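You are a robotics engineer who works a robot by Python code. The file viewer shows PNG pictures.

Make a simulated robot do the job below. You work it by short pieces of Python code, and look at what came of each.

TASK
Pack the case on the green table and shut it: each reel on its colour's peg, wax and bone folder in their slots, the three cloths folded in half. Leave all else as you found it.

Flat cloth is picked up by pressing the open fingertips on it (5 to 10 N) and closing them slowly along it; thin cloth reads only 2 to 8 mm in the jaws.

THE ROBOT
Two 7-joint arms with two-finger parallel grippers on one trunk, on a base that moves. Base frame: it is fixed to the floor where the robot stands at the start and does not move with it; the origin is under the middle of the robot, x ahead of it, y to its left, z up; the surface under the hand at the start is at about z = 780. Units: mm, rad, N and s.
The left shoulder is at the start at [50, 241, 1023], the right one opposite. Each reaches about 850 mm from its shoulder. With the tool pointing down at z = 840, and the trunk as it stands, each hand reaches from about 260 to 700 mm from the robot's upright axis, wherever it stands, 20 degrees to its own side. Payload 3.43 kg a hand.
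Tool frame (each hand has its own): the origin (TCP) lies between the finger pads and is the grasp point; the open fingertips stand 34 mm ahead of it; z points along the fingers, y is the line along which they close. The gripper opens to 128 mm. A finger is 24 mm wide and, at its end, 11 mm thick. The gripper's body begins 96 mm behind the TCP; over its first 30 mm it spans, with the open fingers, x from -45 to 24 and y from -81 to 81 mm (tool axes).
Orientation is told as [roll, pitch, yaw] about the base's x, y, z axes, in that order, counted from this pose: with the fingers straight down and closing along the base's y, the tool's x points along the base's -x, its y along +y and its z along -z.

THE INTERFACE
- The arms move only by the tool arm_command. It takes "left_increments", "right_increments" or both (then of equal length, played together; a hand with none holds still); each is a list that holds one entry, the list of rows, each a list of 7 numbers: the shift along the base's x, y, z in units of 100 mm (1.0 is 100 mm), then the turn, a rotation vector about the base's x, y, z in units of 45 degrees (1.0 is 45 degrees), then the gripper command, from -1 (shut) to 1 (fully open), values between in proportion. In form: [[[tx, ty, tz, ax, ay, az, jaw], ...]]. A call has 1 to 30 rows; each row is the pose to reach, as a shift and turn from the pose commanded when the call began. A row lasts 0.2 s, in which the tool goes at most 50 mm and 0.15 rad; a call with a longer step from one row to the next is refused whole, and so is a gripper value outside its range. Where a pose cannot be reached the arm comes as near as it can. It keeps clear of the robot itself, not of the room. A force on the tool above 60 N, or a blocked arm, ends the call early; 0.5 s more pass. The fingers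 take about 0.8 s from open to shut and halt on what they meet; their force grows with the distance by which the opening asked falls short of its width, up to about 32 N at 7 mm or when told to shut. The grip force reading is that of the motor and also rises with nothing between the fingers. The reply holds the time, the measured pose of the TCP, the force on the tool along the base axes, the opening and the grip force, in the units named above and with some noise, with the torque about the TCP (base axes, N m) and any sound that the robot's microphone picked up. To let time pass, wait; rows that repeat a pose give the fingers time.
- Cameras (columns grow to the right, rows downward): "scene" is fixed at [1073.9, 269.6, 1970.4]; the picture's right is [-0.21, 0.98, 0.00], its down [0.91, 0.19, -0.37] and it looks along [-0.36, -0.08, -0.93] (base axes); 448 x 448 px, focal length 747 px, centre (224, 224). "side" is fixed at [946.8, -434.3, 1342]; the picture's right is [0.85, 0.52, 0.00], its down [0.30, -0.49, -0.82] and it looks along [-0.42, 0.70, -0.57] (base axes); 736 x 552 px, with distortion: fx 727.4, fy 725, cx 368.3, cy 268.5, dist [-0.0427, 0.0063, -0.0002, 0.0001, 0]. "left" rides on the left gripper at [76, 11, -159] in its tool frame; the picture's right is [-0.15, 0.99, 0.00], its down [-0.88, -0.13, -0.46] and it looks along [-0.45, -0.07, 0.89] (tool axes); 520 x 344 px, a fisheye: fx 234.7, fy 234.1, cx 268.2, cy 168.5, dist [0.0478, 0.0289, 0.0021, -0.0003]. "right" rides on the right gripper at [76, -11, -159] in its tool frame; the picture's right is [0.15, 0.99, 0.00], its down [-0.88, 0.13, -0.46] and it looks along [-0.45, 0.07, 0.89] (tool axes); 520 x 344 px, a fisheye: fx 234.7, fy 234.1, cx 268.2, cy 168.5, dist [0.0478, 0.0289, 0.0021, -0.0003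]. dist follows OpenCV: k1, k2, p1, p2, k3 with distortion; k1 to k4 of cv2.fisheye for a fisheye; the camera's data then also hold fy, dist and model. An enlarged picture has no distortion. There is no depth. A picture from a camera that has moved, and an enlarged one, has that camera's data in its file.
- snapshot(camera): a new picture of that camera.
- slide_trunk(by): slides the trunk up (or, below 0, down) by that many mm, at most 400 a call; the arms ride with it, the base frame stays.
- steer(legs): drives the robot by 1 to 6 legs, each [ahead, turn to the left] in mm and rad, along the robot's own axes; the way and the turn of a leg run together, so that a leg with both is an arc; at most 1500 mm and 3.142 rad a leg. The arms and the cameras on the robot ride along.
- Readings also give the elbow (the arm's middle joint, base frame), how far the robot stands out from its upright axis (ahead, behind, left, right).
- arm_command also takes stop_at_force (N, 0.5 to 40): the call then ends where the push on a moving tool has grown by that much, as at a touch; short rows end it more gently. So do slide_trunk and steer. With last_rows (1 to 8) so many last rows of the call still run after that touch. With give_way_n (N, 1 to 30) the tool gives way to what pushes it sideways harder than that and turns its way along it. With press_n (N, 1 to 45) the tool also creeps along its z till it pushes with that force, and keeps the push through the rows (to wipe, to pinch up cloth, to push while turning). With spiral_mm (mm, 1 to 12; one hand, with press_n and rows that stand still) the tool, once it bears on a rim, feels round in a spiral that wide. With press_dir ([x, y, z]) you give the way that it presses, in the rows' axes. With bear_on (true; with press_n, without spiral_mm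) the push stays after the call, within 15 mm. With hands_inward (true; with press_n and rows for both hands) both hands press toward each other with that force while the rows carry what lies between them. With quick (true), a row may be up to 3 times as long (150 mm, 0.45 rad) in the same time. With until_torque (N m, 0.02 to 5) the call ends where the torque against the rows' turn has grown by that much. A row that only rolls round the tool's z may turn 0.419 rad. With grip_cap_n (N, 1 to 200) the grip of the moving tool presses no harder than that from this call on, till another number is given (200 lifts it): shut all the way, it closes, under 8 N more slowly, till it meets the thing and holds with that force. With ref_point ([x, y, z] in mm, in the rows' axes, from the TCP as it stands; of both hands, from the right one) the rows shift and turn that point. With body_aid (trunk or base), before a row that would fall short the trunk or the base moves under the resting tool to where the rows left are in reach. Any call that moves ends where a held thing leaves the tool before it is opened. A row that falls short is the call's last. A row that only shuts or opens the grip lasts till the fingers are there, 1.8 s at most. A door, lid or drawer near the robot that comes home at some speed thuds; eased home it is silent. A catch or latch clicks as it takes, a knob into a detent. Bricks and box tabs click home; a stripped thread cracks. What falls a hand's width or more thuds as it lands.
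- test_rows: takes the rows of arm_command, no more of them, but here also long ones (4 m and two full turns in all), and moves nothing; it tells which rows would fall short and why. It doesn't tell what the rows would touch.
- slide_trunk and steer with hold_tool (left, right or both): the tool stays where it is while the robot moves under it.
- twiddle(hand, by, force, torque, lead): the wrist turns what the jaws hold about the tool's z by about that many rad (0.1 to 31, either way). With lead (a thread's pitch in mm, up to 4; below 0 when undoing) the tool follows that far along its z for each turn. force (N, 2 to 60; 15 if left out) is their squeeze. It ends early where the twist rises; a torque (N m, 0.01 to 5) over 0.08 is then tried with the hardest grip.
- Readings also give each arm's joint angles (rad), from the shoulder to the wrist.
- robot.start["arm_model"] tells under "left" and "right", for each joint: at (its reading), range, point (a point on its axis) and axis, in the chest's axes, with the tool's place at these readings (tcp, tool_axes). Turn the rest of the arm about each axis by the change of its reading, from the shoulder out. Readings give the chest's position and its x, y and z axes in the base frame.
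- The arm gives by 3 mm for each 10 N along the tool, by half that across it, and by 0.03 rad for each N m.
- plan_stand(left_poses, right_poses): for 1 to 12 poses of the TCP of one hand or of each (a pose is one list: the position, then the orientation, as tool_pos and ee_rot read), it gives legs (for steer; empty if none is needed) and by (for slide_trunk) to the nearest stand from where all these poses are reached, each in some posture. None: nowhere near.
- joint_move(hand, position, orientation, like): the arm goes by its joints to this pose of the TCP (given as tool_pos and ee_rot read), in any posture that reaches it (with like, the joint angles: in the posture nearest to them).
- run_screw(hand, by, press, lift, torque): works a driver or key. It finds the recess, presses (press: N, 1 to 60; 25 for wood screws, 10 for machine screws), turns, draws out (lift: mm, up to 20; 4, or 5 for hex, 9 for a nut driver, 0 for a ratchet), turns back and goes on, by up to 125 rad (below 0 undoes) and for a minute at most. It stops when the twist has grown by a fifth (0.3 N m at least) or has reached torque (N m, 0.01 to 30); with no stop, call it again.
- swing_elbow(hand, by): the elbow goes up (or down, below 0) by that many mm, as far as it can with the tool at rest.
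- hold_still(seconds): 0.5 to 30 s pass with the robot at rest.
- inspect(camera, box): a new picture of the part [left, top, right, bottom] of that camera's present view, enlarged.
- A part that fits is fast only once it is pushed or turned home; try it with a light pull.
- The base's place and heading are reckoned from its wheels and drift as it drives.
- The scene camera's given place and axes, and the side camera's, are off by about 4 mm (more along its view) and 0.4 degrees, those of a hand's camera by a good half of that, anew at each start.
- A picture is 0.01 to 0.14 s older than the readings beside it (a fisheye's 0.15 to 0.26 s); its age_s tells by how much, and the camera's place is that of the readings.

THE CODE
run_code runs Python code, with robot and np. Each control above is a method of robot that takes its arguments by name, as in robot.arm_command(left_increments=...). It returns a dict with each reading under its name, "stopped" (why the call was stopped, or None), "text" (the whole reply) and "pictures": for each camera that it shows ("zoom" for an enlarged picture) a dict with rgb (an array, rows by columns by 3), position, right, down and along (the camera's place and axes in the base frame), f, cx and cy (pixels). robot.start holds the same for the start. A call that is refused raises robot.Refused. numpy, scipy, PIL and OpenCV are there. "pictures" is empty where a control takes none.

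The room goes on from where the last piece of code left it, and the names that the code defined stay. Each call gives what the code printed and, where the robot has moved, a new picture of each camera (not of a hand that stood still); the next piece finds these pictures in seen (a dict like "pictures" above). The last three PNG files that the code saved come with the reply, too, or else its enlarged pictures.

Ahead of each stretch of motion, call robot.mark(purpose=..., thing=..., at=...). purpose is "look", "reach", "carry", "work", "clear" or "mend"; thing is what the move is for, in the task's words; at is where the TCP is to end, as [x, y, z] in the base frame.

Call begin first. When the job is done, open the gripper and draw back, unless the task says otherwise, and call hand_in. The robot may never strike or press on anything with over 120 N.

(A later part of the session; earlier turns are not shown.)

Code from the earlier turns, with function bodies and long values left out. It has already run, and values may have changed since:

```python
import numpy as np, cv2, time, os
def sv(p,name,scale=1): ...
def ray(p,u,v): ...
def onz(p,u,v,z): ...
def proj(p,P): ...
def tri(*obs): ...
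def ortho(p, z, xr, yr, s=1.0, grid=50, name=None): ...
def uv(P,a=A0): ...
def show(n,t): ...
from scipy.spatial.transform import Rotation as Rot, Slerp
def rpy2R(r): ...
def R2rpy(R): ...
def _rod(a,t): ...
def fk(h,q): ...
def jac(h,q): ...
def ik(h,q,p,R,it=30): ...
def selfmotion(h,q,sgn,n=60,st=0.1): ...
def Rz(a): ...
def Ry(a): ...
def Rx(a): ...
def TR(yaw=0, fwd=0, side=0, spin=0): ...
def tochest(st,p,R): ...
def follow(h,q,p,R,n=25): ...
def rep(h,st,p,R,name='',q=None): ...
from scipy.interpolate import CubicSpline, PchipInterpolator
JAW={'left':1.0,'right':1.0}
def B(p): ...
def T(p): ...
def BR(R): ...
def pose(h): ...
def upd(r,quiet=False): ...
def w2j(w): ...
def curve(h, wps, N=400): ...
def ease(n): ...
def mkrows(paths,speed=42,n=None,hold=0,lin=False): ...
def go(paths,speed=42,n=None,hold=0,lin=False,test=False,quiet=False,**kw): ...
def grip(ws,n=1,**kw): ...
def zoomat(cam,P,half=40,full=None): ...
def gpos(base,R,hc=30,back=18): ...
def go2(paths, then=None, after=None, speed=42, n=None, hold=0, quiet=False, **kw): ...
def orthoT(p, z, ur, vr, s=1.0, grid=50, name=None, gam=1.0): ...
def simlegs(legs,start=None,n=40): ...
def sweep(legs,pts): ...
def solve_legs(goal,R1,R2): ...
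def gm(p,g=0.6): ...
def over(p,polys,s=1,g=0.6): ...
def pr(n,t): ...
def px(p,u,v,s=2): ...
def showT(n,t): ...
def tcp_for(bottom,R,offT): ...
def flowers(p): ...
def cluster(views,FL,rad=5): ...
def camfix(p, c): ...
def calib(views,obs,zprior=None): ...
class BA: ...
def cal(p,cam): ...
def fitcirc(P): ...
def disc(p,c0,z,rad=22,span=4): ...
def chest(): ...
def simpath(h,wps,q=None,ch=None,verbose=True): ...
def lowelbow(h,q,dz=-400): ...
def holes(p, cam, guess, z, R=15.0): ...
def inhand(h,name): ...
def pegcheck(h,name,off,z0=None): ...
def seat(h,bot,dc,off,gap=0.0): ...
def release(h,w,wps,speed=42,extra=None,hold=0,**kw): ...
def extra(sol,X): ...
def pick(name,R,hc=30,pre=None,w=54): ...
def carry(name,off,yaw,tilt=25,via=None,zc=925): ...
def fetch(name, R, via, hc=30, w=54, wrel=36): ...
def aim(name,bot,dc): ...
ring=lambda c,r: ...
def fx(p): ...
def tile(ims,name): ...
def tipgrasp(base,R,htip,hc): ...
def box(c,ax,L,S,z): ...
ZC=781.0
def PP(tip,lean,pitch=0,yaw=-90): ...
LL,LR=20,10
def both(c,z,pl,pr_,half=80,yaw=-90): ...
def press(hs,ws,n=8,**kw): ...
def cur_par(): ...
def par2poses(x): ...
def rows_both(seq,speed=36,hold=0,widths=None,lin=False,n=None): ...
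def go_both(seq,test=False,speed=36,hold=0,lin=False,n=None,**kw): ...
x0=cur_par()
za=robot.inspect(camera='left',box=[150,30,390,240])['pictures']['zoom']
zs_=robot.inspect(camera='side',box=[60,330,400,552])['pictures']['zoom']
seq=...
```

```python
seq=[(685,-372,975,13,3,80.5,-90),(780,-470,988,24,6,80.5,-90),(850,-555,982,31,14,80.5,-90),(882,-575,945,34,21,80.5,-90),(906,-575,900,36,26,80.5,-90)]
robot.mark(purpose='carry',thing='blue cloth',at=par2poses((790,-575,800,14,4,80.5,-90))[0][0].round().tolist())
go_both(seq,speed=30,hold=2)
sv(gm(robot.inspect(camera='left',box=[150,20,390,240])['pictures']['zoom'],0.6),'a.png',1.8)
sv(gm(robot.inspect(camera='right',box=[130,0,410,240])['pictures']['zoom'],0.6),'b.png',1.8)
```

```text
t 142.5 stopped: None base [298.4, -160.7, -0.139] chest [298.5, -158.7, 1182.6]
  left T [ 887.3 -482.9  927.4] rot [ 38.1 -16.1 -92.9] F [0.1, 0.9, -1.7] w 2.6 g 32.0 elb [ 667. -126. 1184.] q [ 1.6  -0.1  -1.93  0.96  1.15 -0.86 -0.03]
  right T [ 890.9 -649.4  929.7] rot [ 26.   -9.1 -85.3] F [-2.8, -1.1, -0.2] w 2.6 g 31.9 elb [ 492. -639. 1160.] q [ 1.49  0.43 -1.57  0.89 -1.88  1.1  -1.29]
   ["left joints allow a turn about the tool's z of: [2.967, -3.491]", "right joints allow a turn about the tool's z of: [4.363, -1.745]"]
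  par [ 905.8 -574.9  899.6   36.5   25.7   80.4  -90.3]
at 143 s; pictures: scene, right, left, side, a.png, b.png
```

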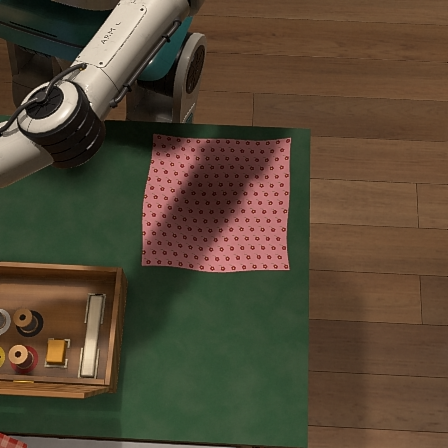

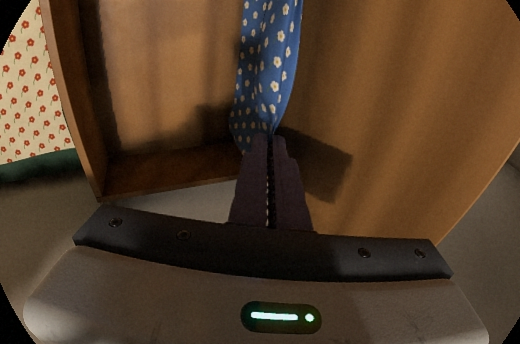

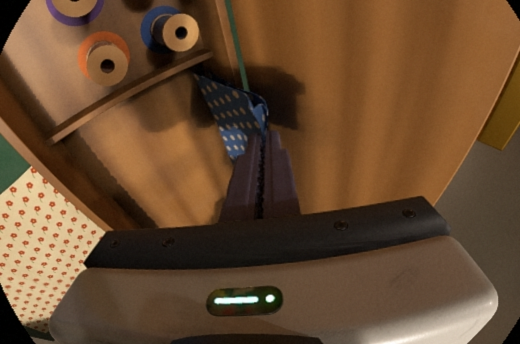

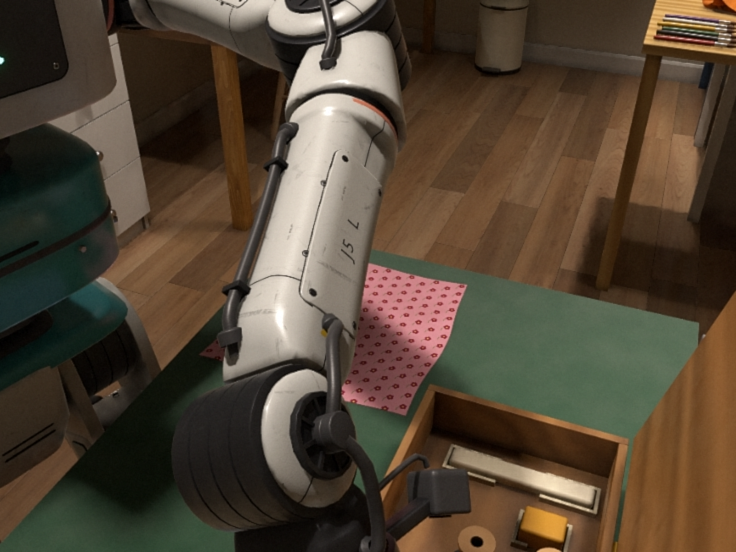

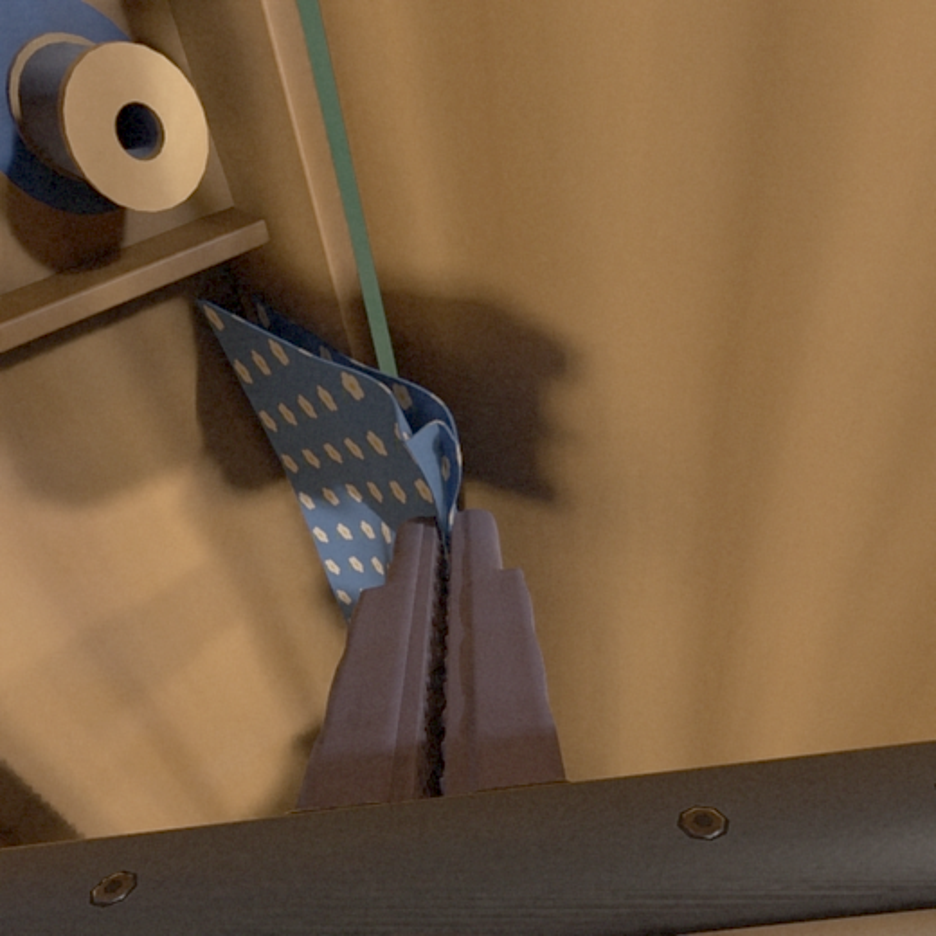

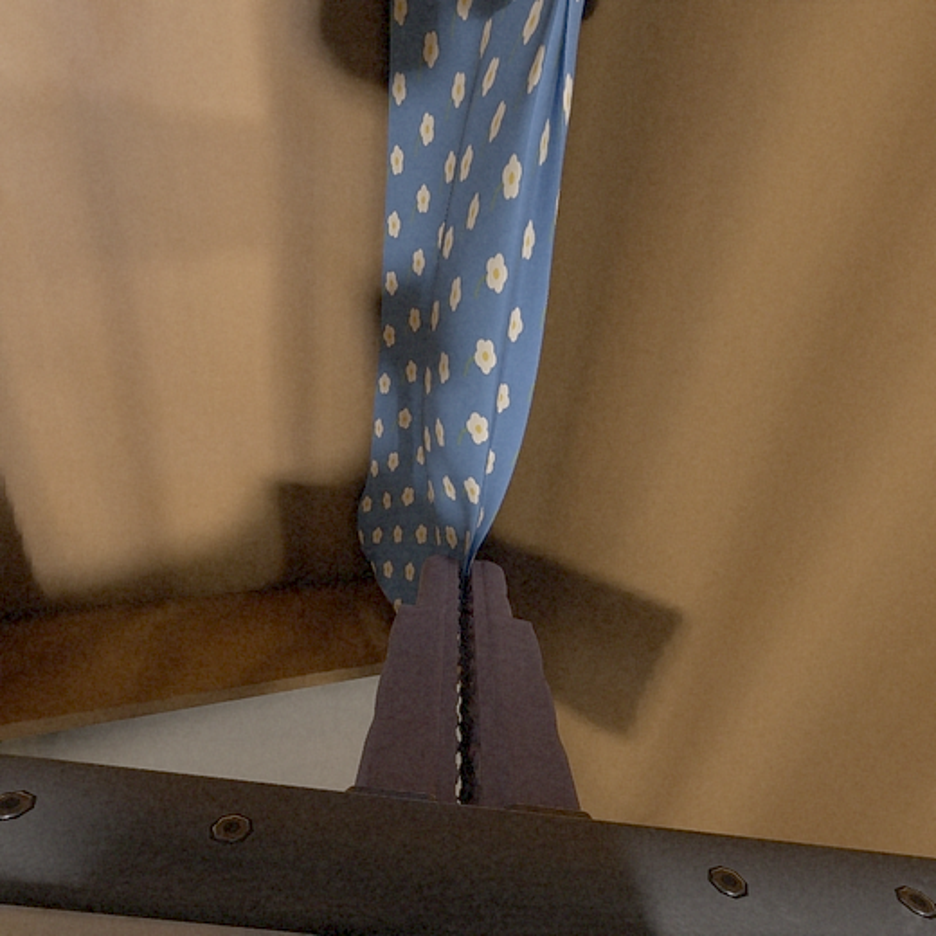

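```python
def layseq(dz=0,ue=790):
    return [(888,-575,886+dz,34,23,80.5,-90),(860,-575,871+dz,29,17,80.5,-90),(826,-575,846+dz,22,10,80.5,-90),(ue+11,-575,819+dz,16,5,80.5,-90),(ue,-575,799+dz,12,3,80.5,-90)]
go_both(layseq(),test=True,speed=15)
robot.mark(purpose='work',thing='blue cloth (lay folded in the case)',at=par2poses(layseq()[-1])[0][0].round().tolist())
go_both(layseq(),speed=15,hold=1)
def look2():
    a=robot.inspect(camera='left',box=[170,50,440,260])['pictures']['zoom']; b=robot.inspect(camera='right',box=[170,0,450,240])['pictures']['zoom']
    sv(gm(a,0.6),'a.png',1.8); sv(gm(b,0.6),'b.png',1.8); return a,b
look2();
```

```text
13 rows: every row is in reach
t 145.5 stopped: None base [298.4, -160.6, -0.139] chest [298.5, -158.8, 1184.0]
  left T [ 783.8 -483.1  832.6] rot [ 12.7 -19.3 -85.4] F [-1.5, -0.3, 0.0] w 2.6 g 32.1 elb [ 663. -124. 1132.] q [ 1.41 -0.1  -1.82  0.96  1.41 -0.92 -0.16]
  right T [ 788.9 -649.9  832.4] rot [  3.4 -10.1 -81.3] F [1.1, -0.6, -1.1] w 2.6 g 31.7 elb [ 483. -643. 1131.] q [ 1.39  0.45 -1.65  0.92 -1.8   1.33 -1.34]
   ["left joints allow a turn about the tool's z of: [2.793, -3.142]", "right joints allow a turn about the tool's z of: [4.363, -1.571]"]
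  par [ 790.7 -575.2  799.1   11.9    3.3   80.7  -89.8]
at 146 s; pictures: scene, right, left, side, a.png, b.png
```

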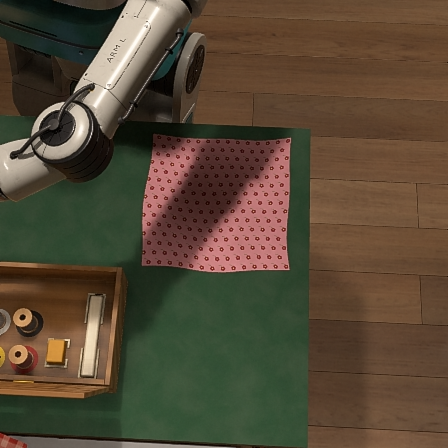

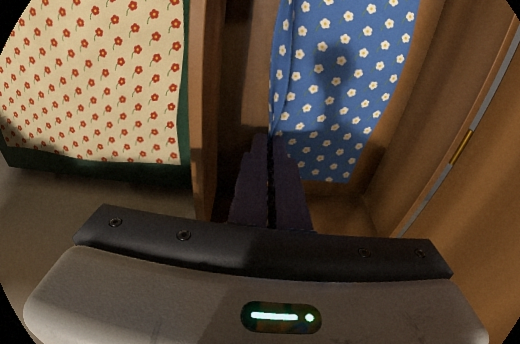

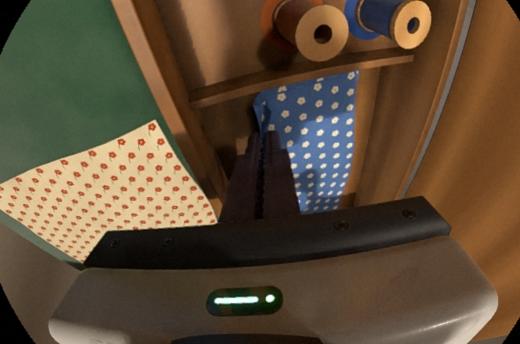

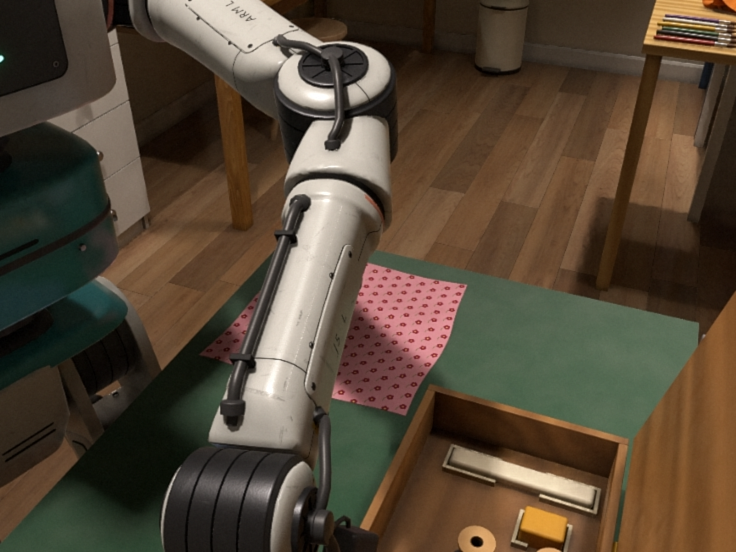

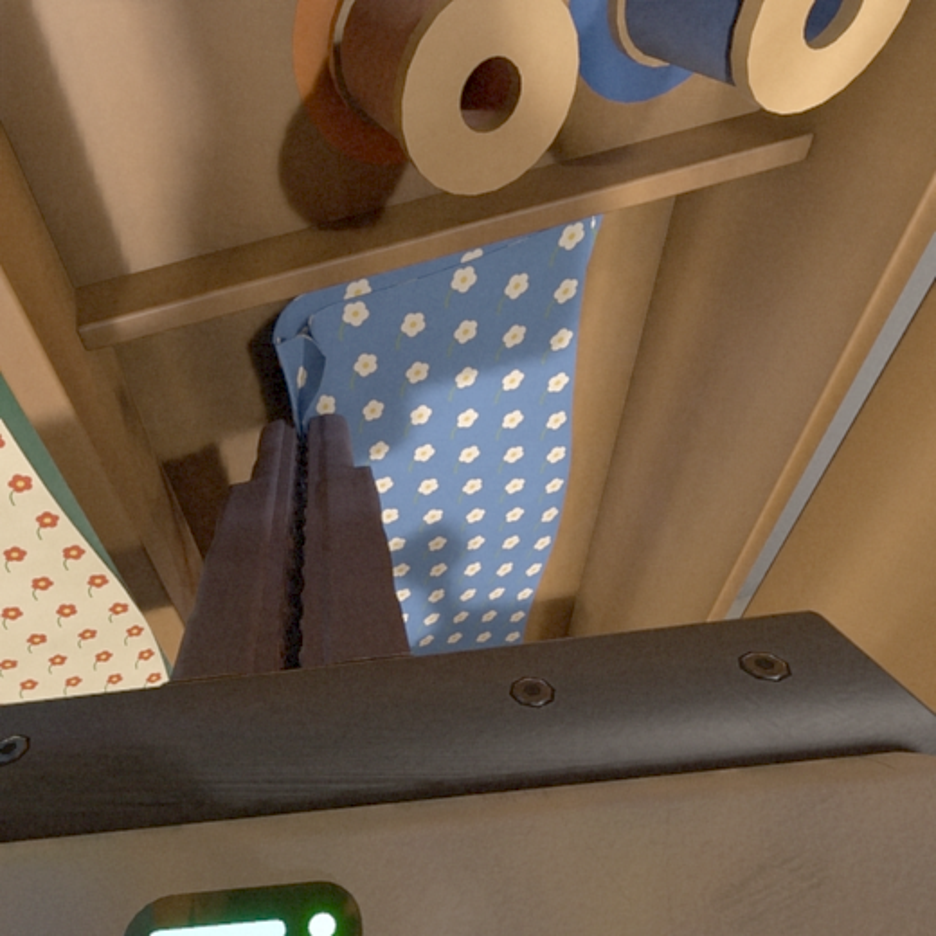

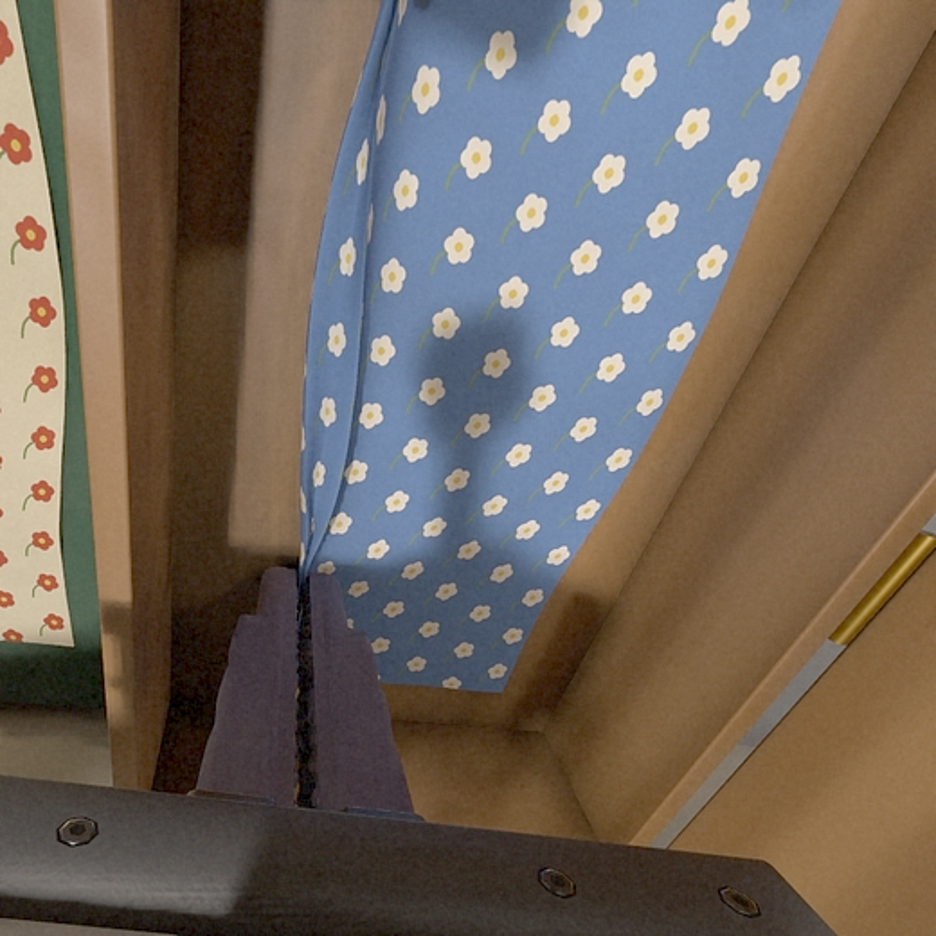

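```python
def let_go(ue=790,ztop_=890):
    JAW['left']=JAW['right']=w2j(22)
    rows=rows_both([(ue,-575,830,12,3,80.5,-90),(ue,-570,ztop_,12,2,80.5,-90)],speed=28,hold=1)
    for h in('left','right'): rows[h+'_increments'][0]=[[0,0,0,0,0,0,JAW[h]]]*2+rows[h+'_increments'][0]
    return upd(robot.arm_command(**rows))
robot.mark(purpose='clear',thing='blue cloth',at=par2poses((790,-570,890,12,2,80.5,-90))[0][0].round().tolist())
let_go()
a=robot.inspect(camera='left',box=[190,20,420,220])['pictures']['zoom']; b=robot.inspect(camera='right',box=[200,0,420,200])['pictures']['zoom']
sv(gm(a,0.6),'a.png',1.8); sv(gm(b,0.6),'b.png',1.8)
tile([orthoT(cal(a,'left'),790,(735,925),(-730,-420),2.4,25,gam=0.6),orthoT(cal(b,'right'),790,(735,925),(-730,-420),2.4,25,gam=0.6)],'c.png')
```

```text
t 148.1 stopped: None base [298.4, -160.7, -0.139] chest [298.5, -158.8, 1175.9]
  left T [ 783.8 -477.4  923.4] rot [ 12.8 -19.8 -85.4] F [-0.2, 1.0, 0.7] w 21.8 g 0.1 elb [ 676. -105. 1184.] q [ 1.61 -0.03 -1.76  1.12  1.52 -1.04 -0.12]
  right T [ 788.5 -644.6  923.2] rot [  1.9  -9.7 -81.4] F [1.8, -1.7, -1.3] w 21.8 g 0.0 elb [ 484. -650. 1171.] q [ 1.56  0.47 -1.62  0.99 -1.72  1.52 -1.34]
   ["left joints allow a turn about the tool's z of: [2.793, -3.142]", "right joints allow a turn about the tool's z of: [4.363, -1.571]"]
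at 148 s; pictures: scene, right, left, side, a.png, b.png, c.png
```

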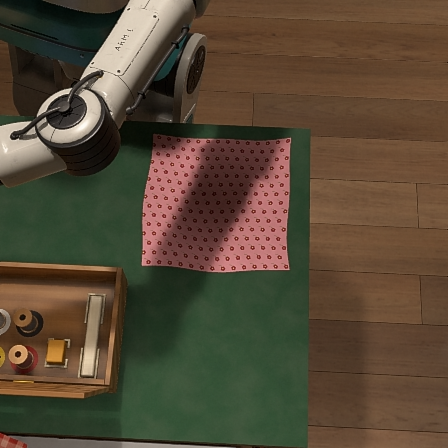

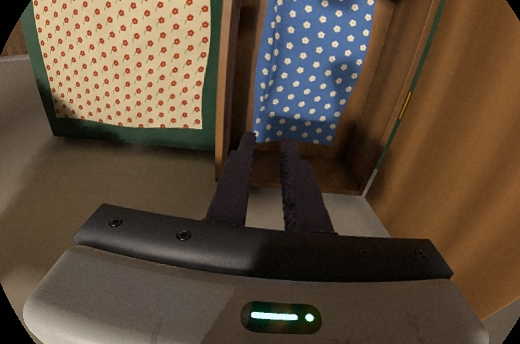

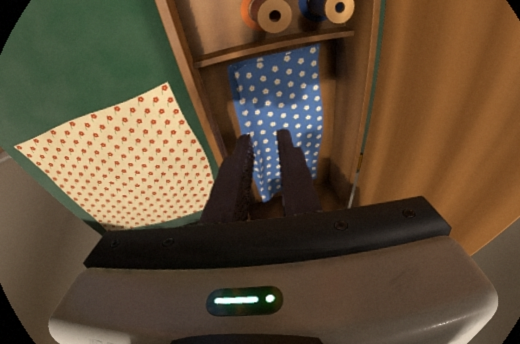

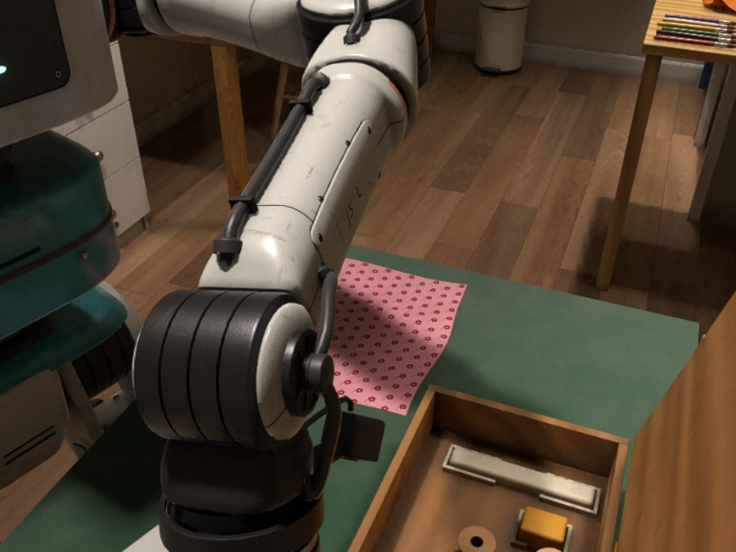

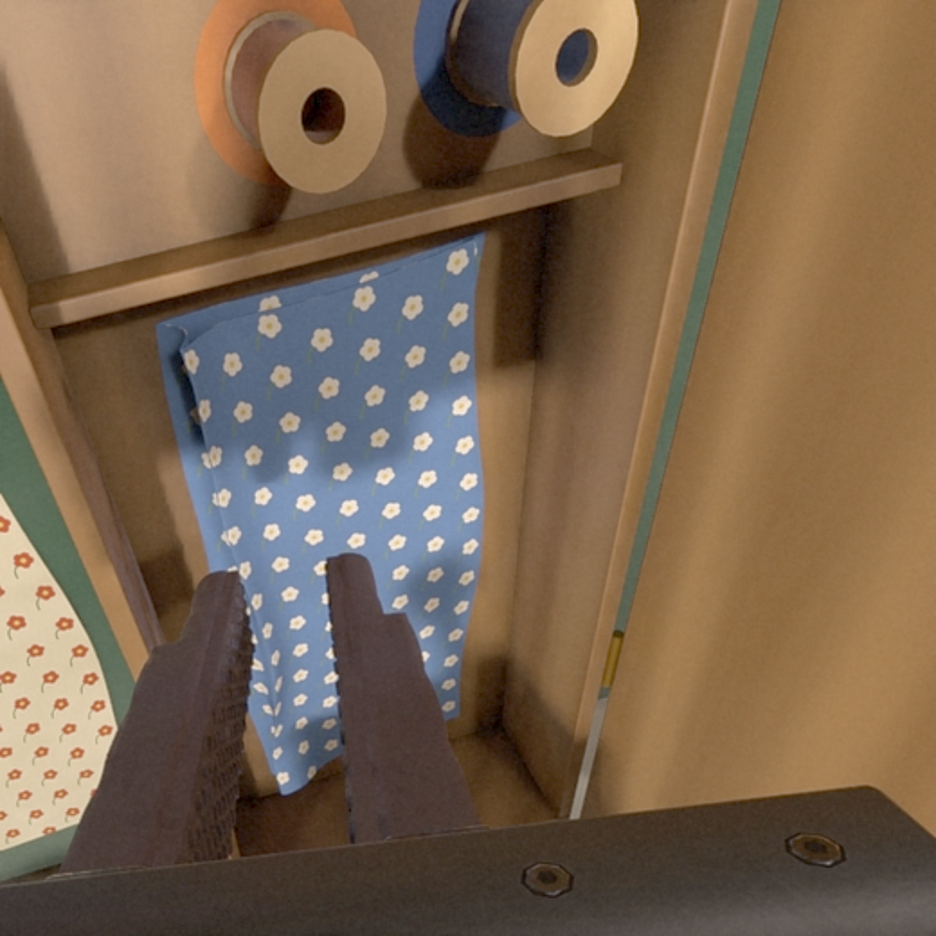

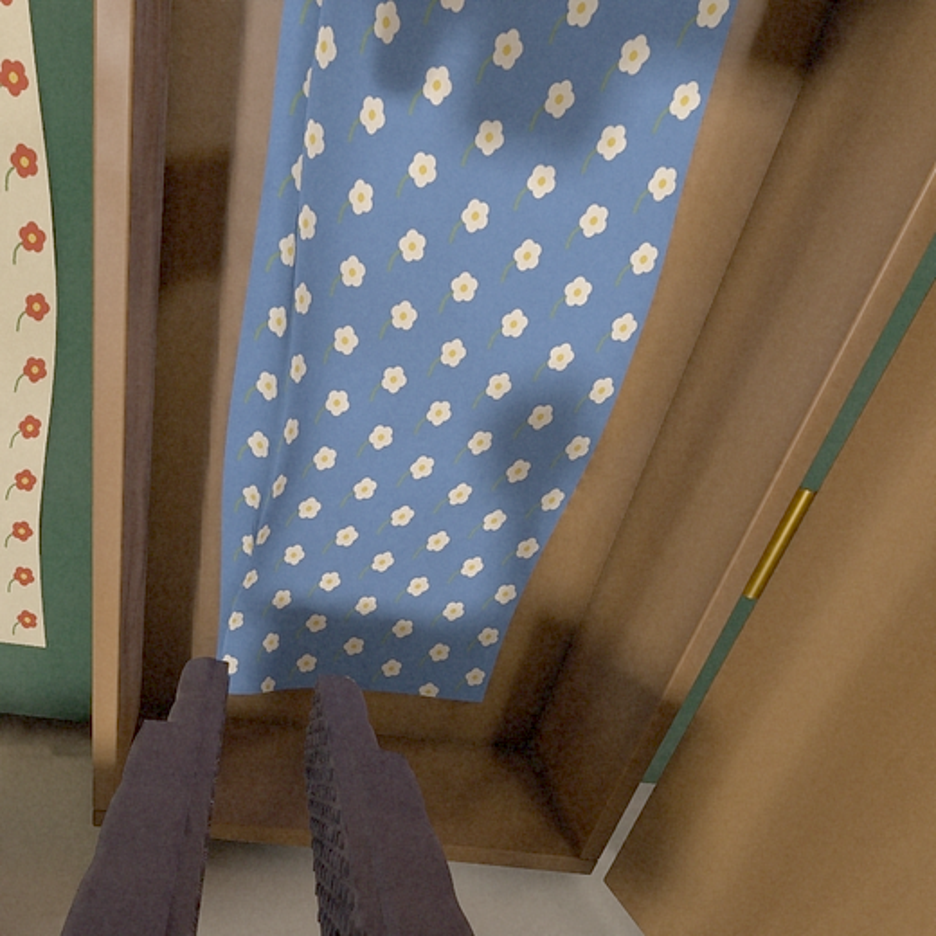

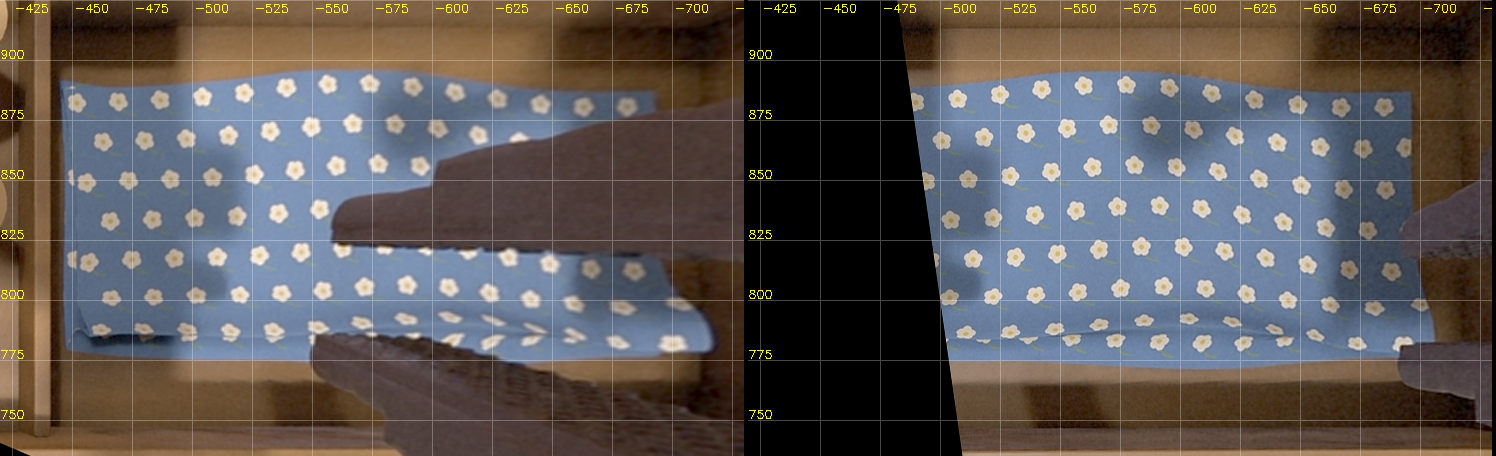

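```python
hd_=PP([582,-477,794],LL)
W=[(*PP([700,-482,886],LL,7),40),(*PP([610,-479,845],LL,2),100),(*hd_,110)]
simpath('left',W+[PP([582,-477,786],LL),PP([582,-177,786],LL)])
robot.mark(purpose='reach',thing='cream cloth',at=hd_[0].round().tolist())
go({'left':W},speed=34,hold=1)
press(['left'],[110]*5,6)
a=robot.inspect(camera='left',box=[100,80,440,240])['pictures']['zoom']; sv(gm(a,0.7),'a.png',1.6)
```

```text
left [ 696. -470.  918.] q [ 1.63  0.01 -1.77  1.4   1.49 -1.05  0.14] elbow [ 680.  -94. 1191.] minv -103 err 0.0
   left [ 609. -467.  877.] q [ 1.58 -0.03 -1.82  1.58  1.41 -1.01  0.39] elbow [ 676. -105. 1172.] minv -105 err 0.0
   left [ 582. -465.  826.] q [ 1.48 -0.06 -1.89  1.57  1.32 -0.94  0.46] elbow [ 671. -113. 1142.] minv -113 err 0.0
   left [ 582. -465.  818.] q [ 1.47 -0.06 -1.9   1.56  1.3  -0.93  0.46] elbow [ 670. -114. 1137.] minv -114 err 0.0
   left [ 582. -165.  818.] q [ 1.62  0.9  -2.25  2.41  0.93 -0.81  0.42] elbow [ 653.  174. 1174.] minv -97 err 0.0
t 150.4 stopped: None base [298.4, -160.6, -0.139] chest [298.4, -158.8, 1179.6]
  left T [ 581.2 -465.5  825.2] rot [ -0.1 -19.9 -81. ] F [0.0, 0.3, 0.1] w 108.5 g 0.1 elb [ 670. -113. 1140.] q [ 1.46 -0.06 -1.88  1.56  1.3  -0.95  0.45]
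  right T [ 788.5 -644.6  923.2] rot [  1.9  -9.7 -81.4] F [1.1, -1.3, 0.5] w 21.8 g 0.0 elb [ 484. -650. 1173.] q [ 1.55  0.47 -1.62  0.98 -1.72  1.52 -1.34]
   ["left joints allow a turn about the tool's z of: [3.491, -3.142]"]
t 151.6 stopped: None base [298.4, -160.6, -0.139] chest [298.0, -158.3, 1179.8]
  left T [ 581.7 -465.7  817.8] rot [  0.1 -20.  -81. ] F [-1.1, 2.8, 7.2] w 108.5 g 0.0 elb [ 668. -114. 1135.] q [ 1.44 -0.06 -1.89  1.55  1.29 -0.94  0.45]
  right T [ 788.2 -644.2  923.7] rot [  2.   -9.7 -81.4] F [1.0, -1.1, 0.8] w 21.8 g 0.0 elb [ 484. -650. 1173.] q [ 1.55  0.47 -1.62  0.98 -1.72  1.52 -1.34]
   ["left joints allow a turn about the tool's z of: [3.491, -3.142]"]
  tip left [ 581.8 -477.4  785.8]
at 152 s; pictures: scene, left, side, a.png
```

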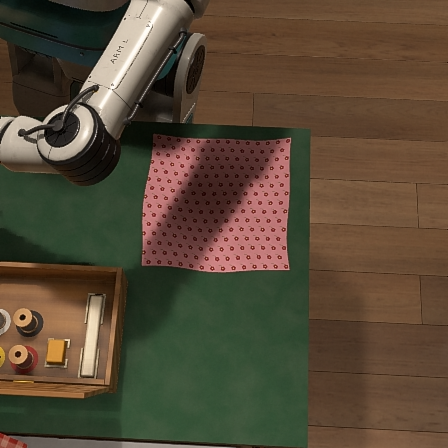

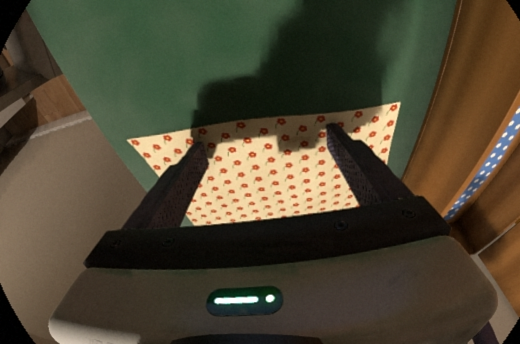

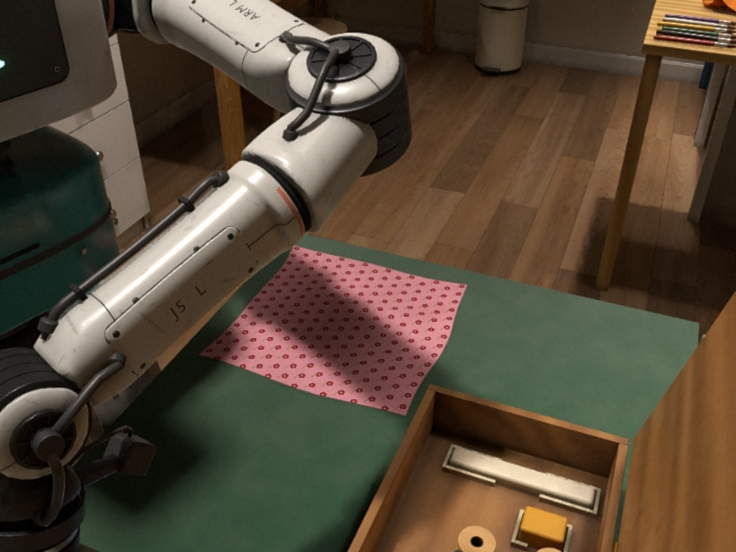

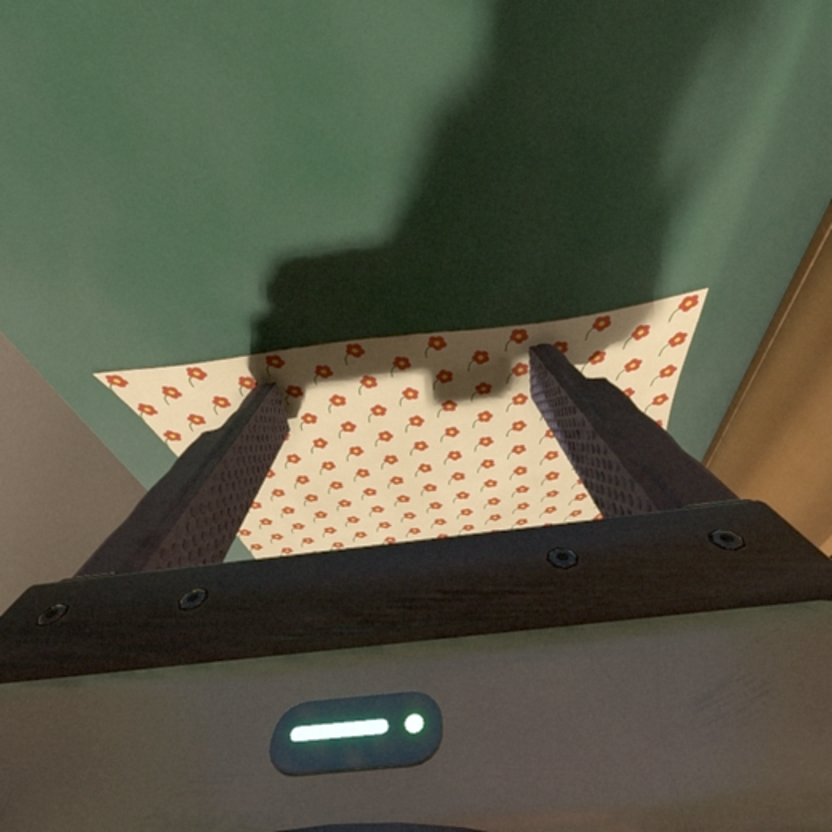

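```python
p,R=pose('left'); tgt=p+B([0,300,0])
robot.mark(purpose='work',thing='cream cloth (slide clear of the wall)',at=tgt.round().tolist())
go({'left':[(tgt,None,None)]},speed=20,hold=1,press_n=6,press_dir=[0,0,-1])
a=robot.inspect(camera='left',box=[100,80,440,240])['pictures']['zoom']; sv(gm(a,0.7),'a.png',1.6)
tile([orthoT(cal(a,'left'),ZC,(430,730),(-420,-120),2.4,25,gam=0.7),orthoT(robot.inspect(camera='side',box=[0,340,420,552])['pictures']['zoom'],ZC,(430,730),(-420,-120),2.4,25,gam=0.7)],'b.png')
```

```text
t 155.7 stopped: None base [298.5, -160.7, -0.139] chest [298.2, -159.1, 1179.6]
  left T [ 581.4 -167.4  817.9] rot [  0.2 -20.4 -81.3] F [0.4, -2.7, 7.8] w 108.5 g 0.1 elb [ 648.  183. 1160.] q [ 1.52  0.93 -2.15  2.4   0.92 -0.85  0.38]
  right T [ 788.2 -644.9  923.2] rot [  2.   -9.7 -81.4] F [0.9, -0.9, 0.7] w 21.8 g 0.0 elb [ 484. -650. 1173.] q [ 1.55  0.47 -1.62  0.98 -1.72  1.52 -1.34]
   ["left joints allow a turn about the tool's z of: [3.665, -2.793]"]
at 156 s; pictures: scene, left, side, a.png, b.png
```

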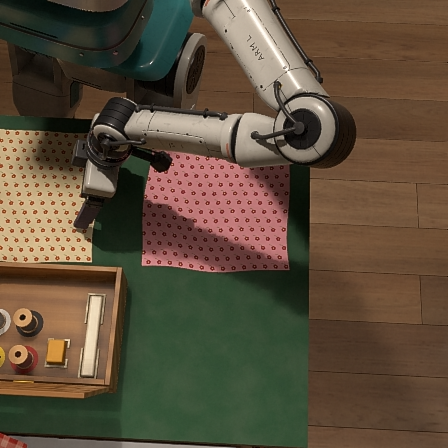

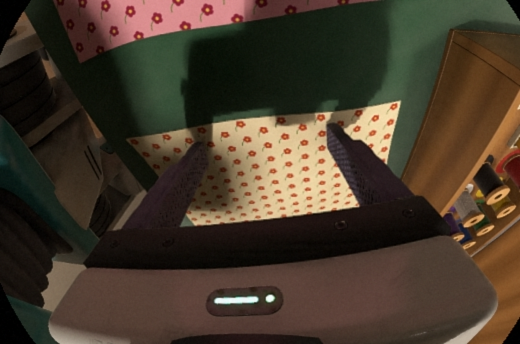

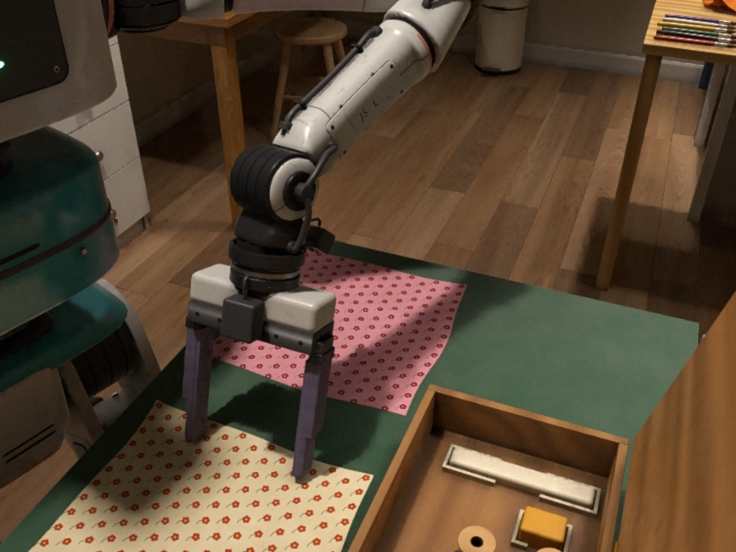

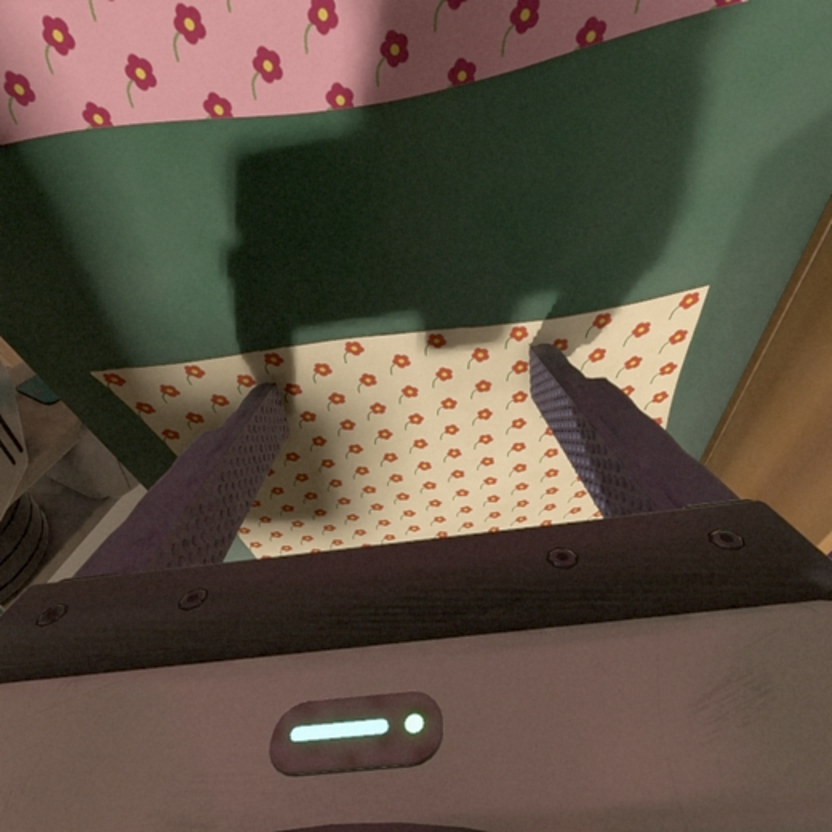

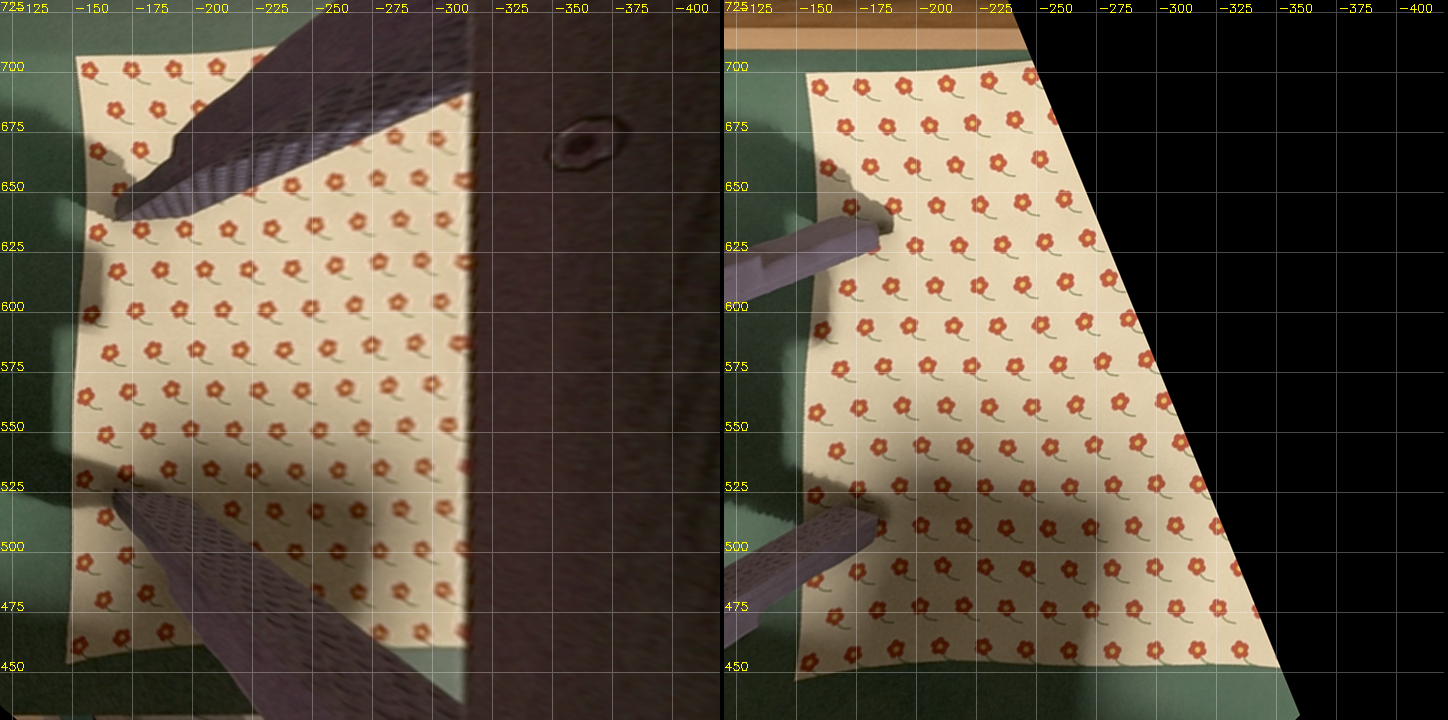

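```python
WP=38; p,R=pose('left')
hl=PP([584.5,-196,795],LL); hr=PP([583,-359,792],LR)
Wr=[(*PP([765,-545,893],LR,2),26),(*PP([685,-430,882],LR,0),34),(*PP([598,-365,830],LR,0),WP),(*hr,WP)]
simpath('right',Wr)
robot.mark(purpose='reach',thing='cream cloth',at=hl[0].round().tolist())
go({'left':[(p+[0,0,14],R,110),(*PP([584,-190,803],LL),WP),(*hl,WP)],'right':Wr},speed=38,hold=1)
robot.mark(purpose='work',thing='cream cloth',at=(hl[0]-[0,0,9]).round().tolist())
press(['left','right'],[WP]*6,8)
press(['left','right'],[33,28,23,18,13,0,0],8)
sv(gm(robot.inspect(camera='left',box=[150,60,390,240])['pictures']['zoom'],0.6),'a.png',1.8)
sv(gm(robot.inspect(camera='right',box=[150,20,390,230])['pictures']['zoom'],0.6),'b.png',1.8)
sv(gm(robot.inspect(camera='side',box=[60,370,400,552])['pictures']['zoom'],0.7),'c.png',1.4)
```

```text
right [ 764. -539.  926.] q [ 1.56  0.43 -1.62  1.29 -1.73  1.58 -1.  ] elbow [ 491. -640. 1176.] minv -651 err 0.0
   right [ 685. -424.  915.] q [ 1.54  0.36 -1.63  1.65 -1.7   1.65 -0.58] elbow [ 504. -622. 1168.] minv -641 err 0.0
   right [ 598. -359.  863.] q [ 1.43  0.29 -1.71  1.91 -1.8   1.62 -0.22] elbow [ 512. -604. 1135.] minv -622 err 0.0
   right [ 583. -353.  825.] q [ 1.36  0.28 -1.77  1.92 -1.88  1.58 -0.18] elbow [ 511. -599. 1113.] minv -603 err 0.0
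t 158.9 stopped: None base [298.4, -160.7, -0.139] chest [298.4, -158.8, 1179.6]
  left T [ 584.5 -182.4  824.5] rot [ -0.2 -19.4 -80.6] F [0.2, 0.2, 0.7] w 38.1 g 0.1 elb [ 659.  164. 1162.] q [ 1.53  0.86 -2.11  2.38  0.98 -0.89  0.41]
  right T [ 583.6 -352.6  825.7] rot [ -0.2 -10.2 -81. ] F [0.9, -0.5, -0.8] w 37.8 g 0.1 elb [ 511. -597. 1112.] q [ 1.36  0.27 -1.76  1.92 -1.88  1.58 -0.18]
   ["left joints allow a turn about the tool's z of: [3.665, -2.793]", "right joints allow a turn about the tool's z of: [3.316, -2.793]"]
t 160.4 stopped: None base [298.4, -160.7, -0.139] chest [297.6, -158.8, 1179.6]
  left T [ 584.8 -182.1  818. ] rot [  0.1 -19.4 -80.7] F [-0.6, 2.2, 8.5] w 38.1 g 0.0 elb [ 659.  163. 1157.] q [ 1.51  0.86 -2.12  2.37  0.96 -0.89  0.42]
  right T [ 583.  -352.5  816.9] rot [ -0.1 -10.2 -81. ] F [1.1, -2.7, 8.9] w 37.8 g 0.2 elb [ 510. -596. 1107.] q [ 1.34  0.27 -1.78  1.9  -1.9   1.57 -0.18]
   ["left joints allow a turn about the tool's z of: [3.84, -2.793]", "right joints allow a turn about the tool's z of: [3.316, -2.793]"]
  tip left [ 584.9 -193.4  785.9]
  tip right [ 583.  -358.6  783.4]
t 168.2 stopped: None base [298.4, -160.7, -0.139] chest [297.6, -158.8, 1179.6]
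  left T [ 584.8 -182.6  818. ] rot [ -0.1 -19.8 -80.7] F [0.1, 1.4, 7.8] w 3.5 g 3.7 elb [ 658.  165. 1156.] q [ 1.51  0.86 -2.11  2.37  0.96 -0.88  0.41]
  right T [ 582.7 -352.   816.9] rot [  0.  -10.1 -80.9] F [-0.7, -0.4, 8.0] w 1.9 g 32.3 elb [ 510. -596. 1107.] q [ 1.34  0.27 -1.78  1.9  -1.9   1.57 -0.18]
   ["left joints allow a turn about the tool's z of: [3.84, -2.793]", "right joints allow a turn about the tool's z of: [3.316, -2.793]"]
  tip left [ 584.8 -194.1  786. ]
  tip right [ 582.7 -357.9  783.4]
at 168 s; pictures: scene, right, left, side, a.png, b.png, c.png
```

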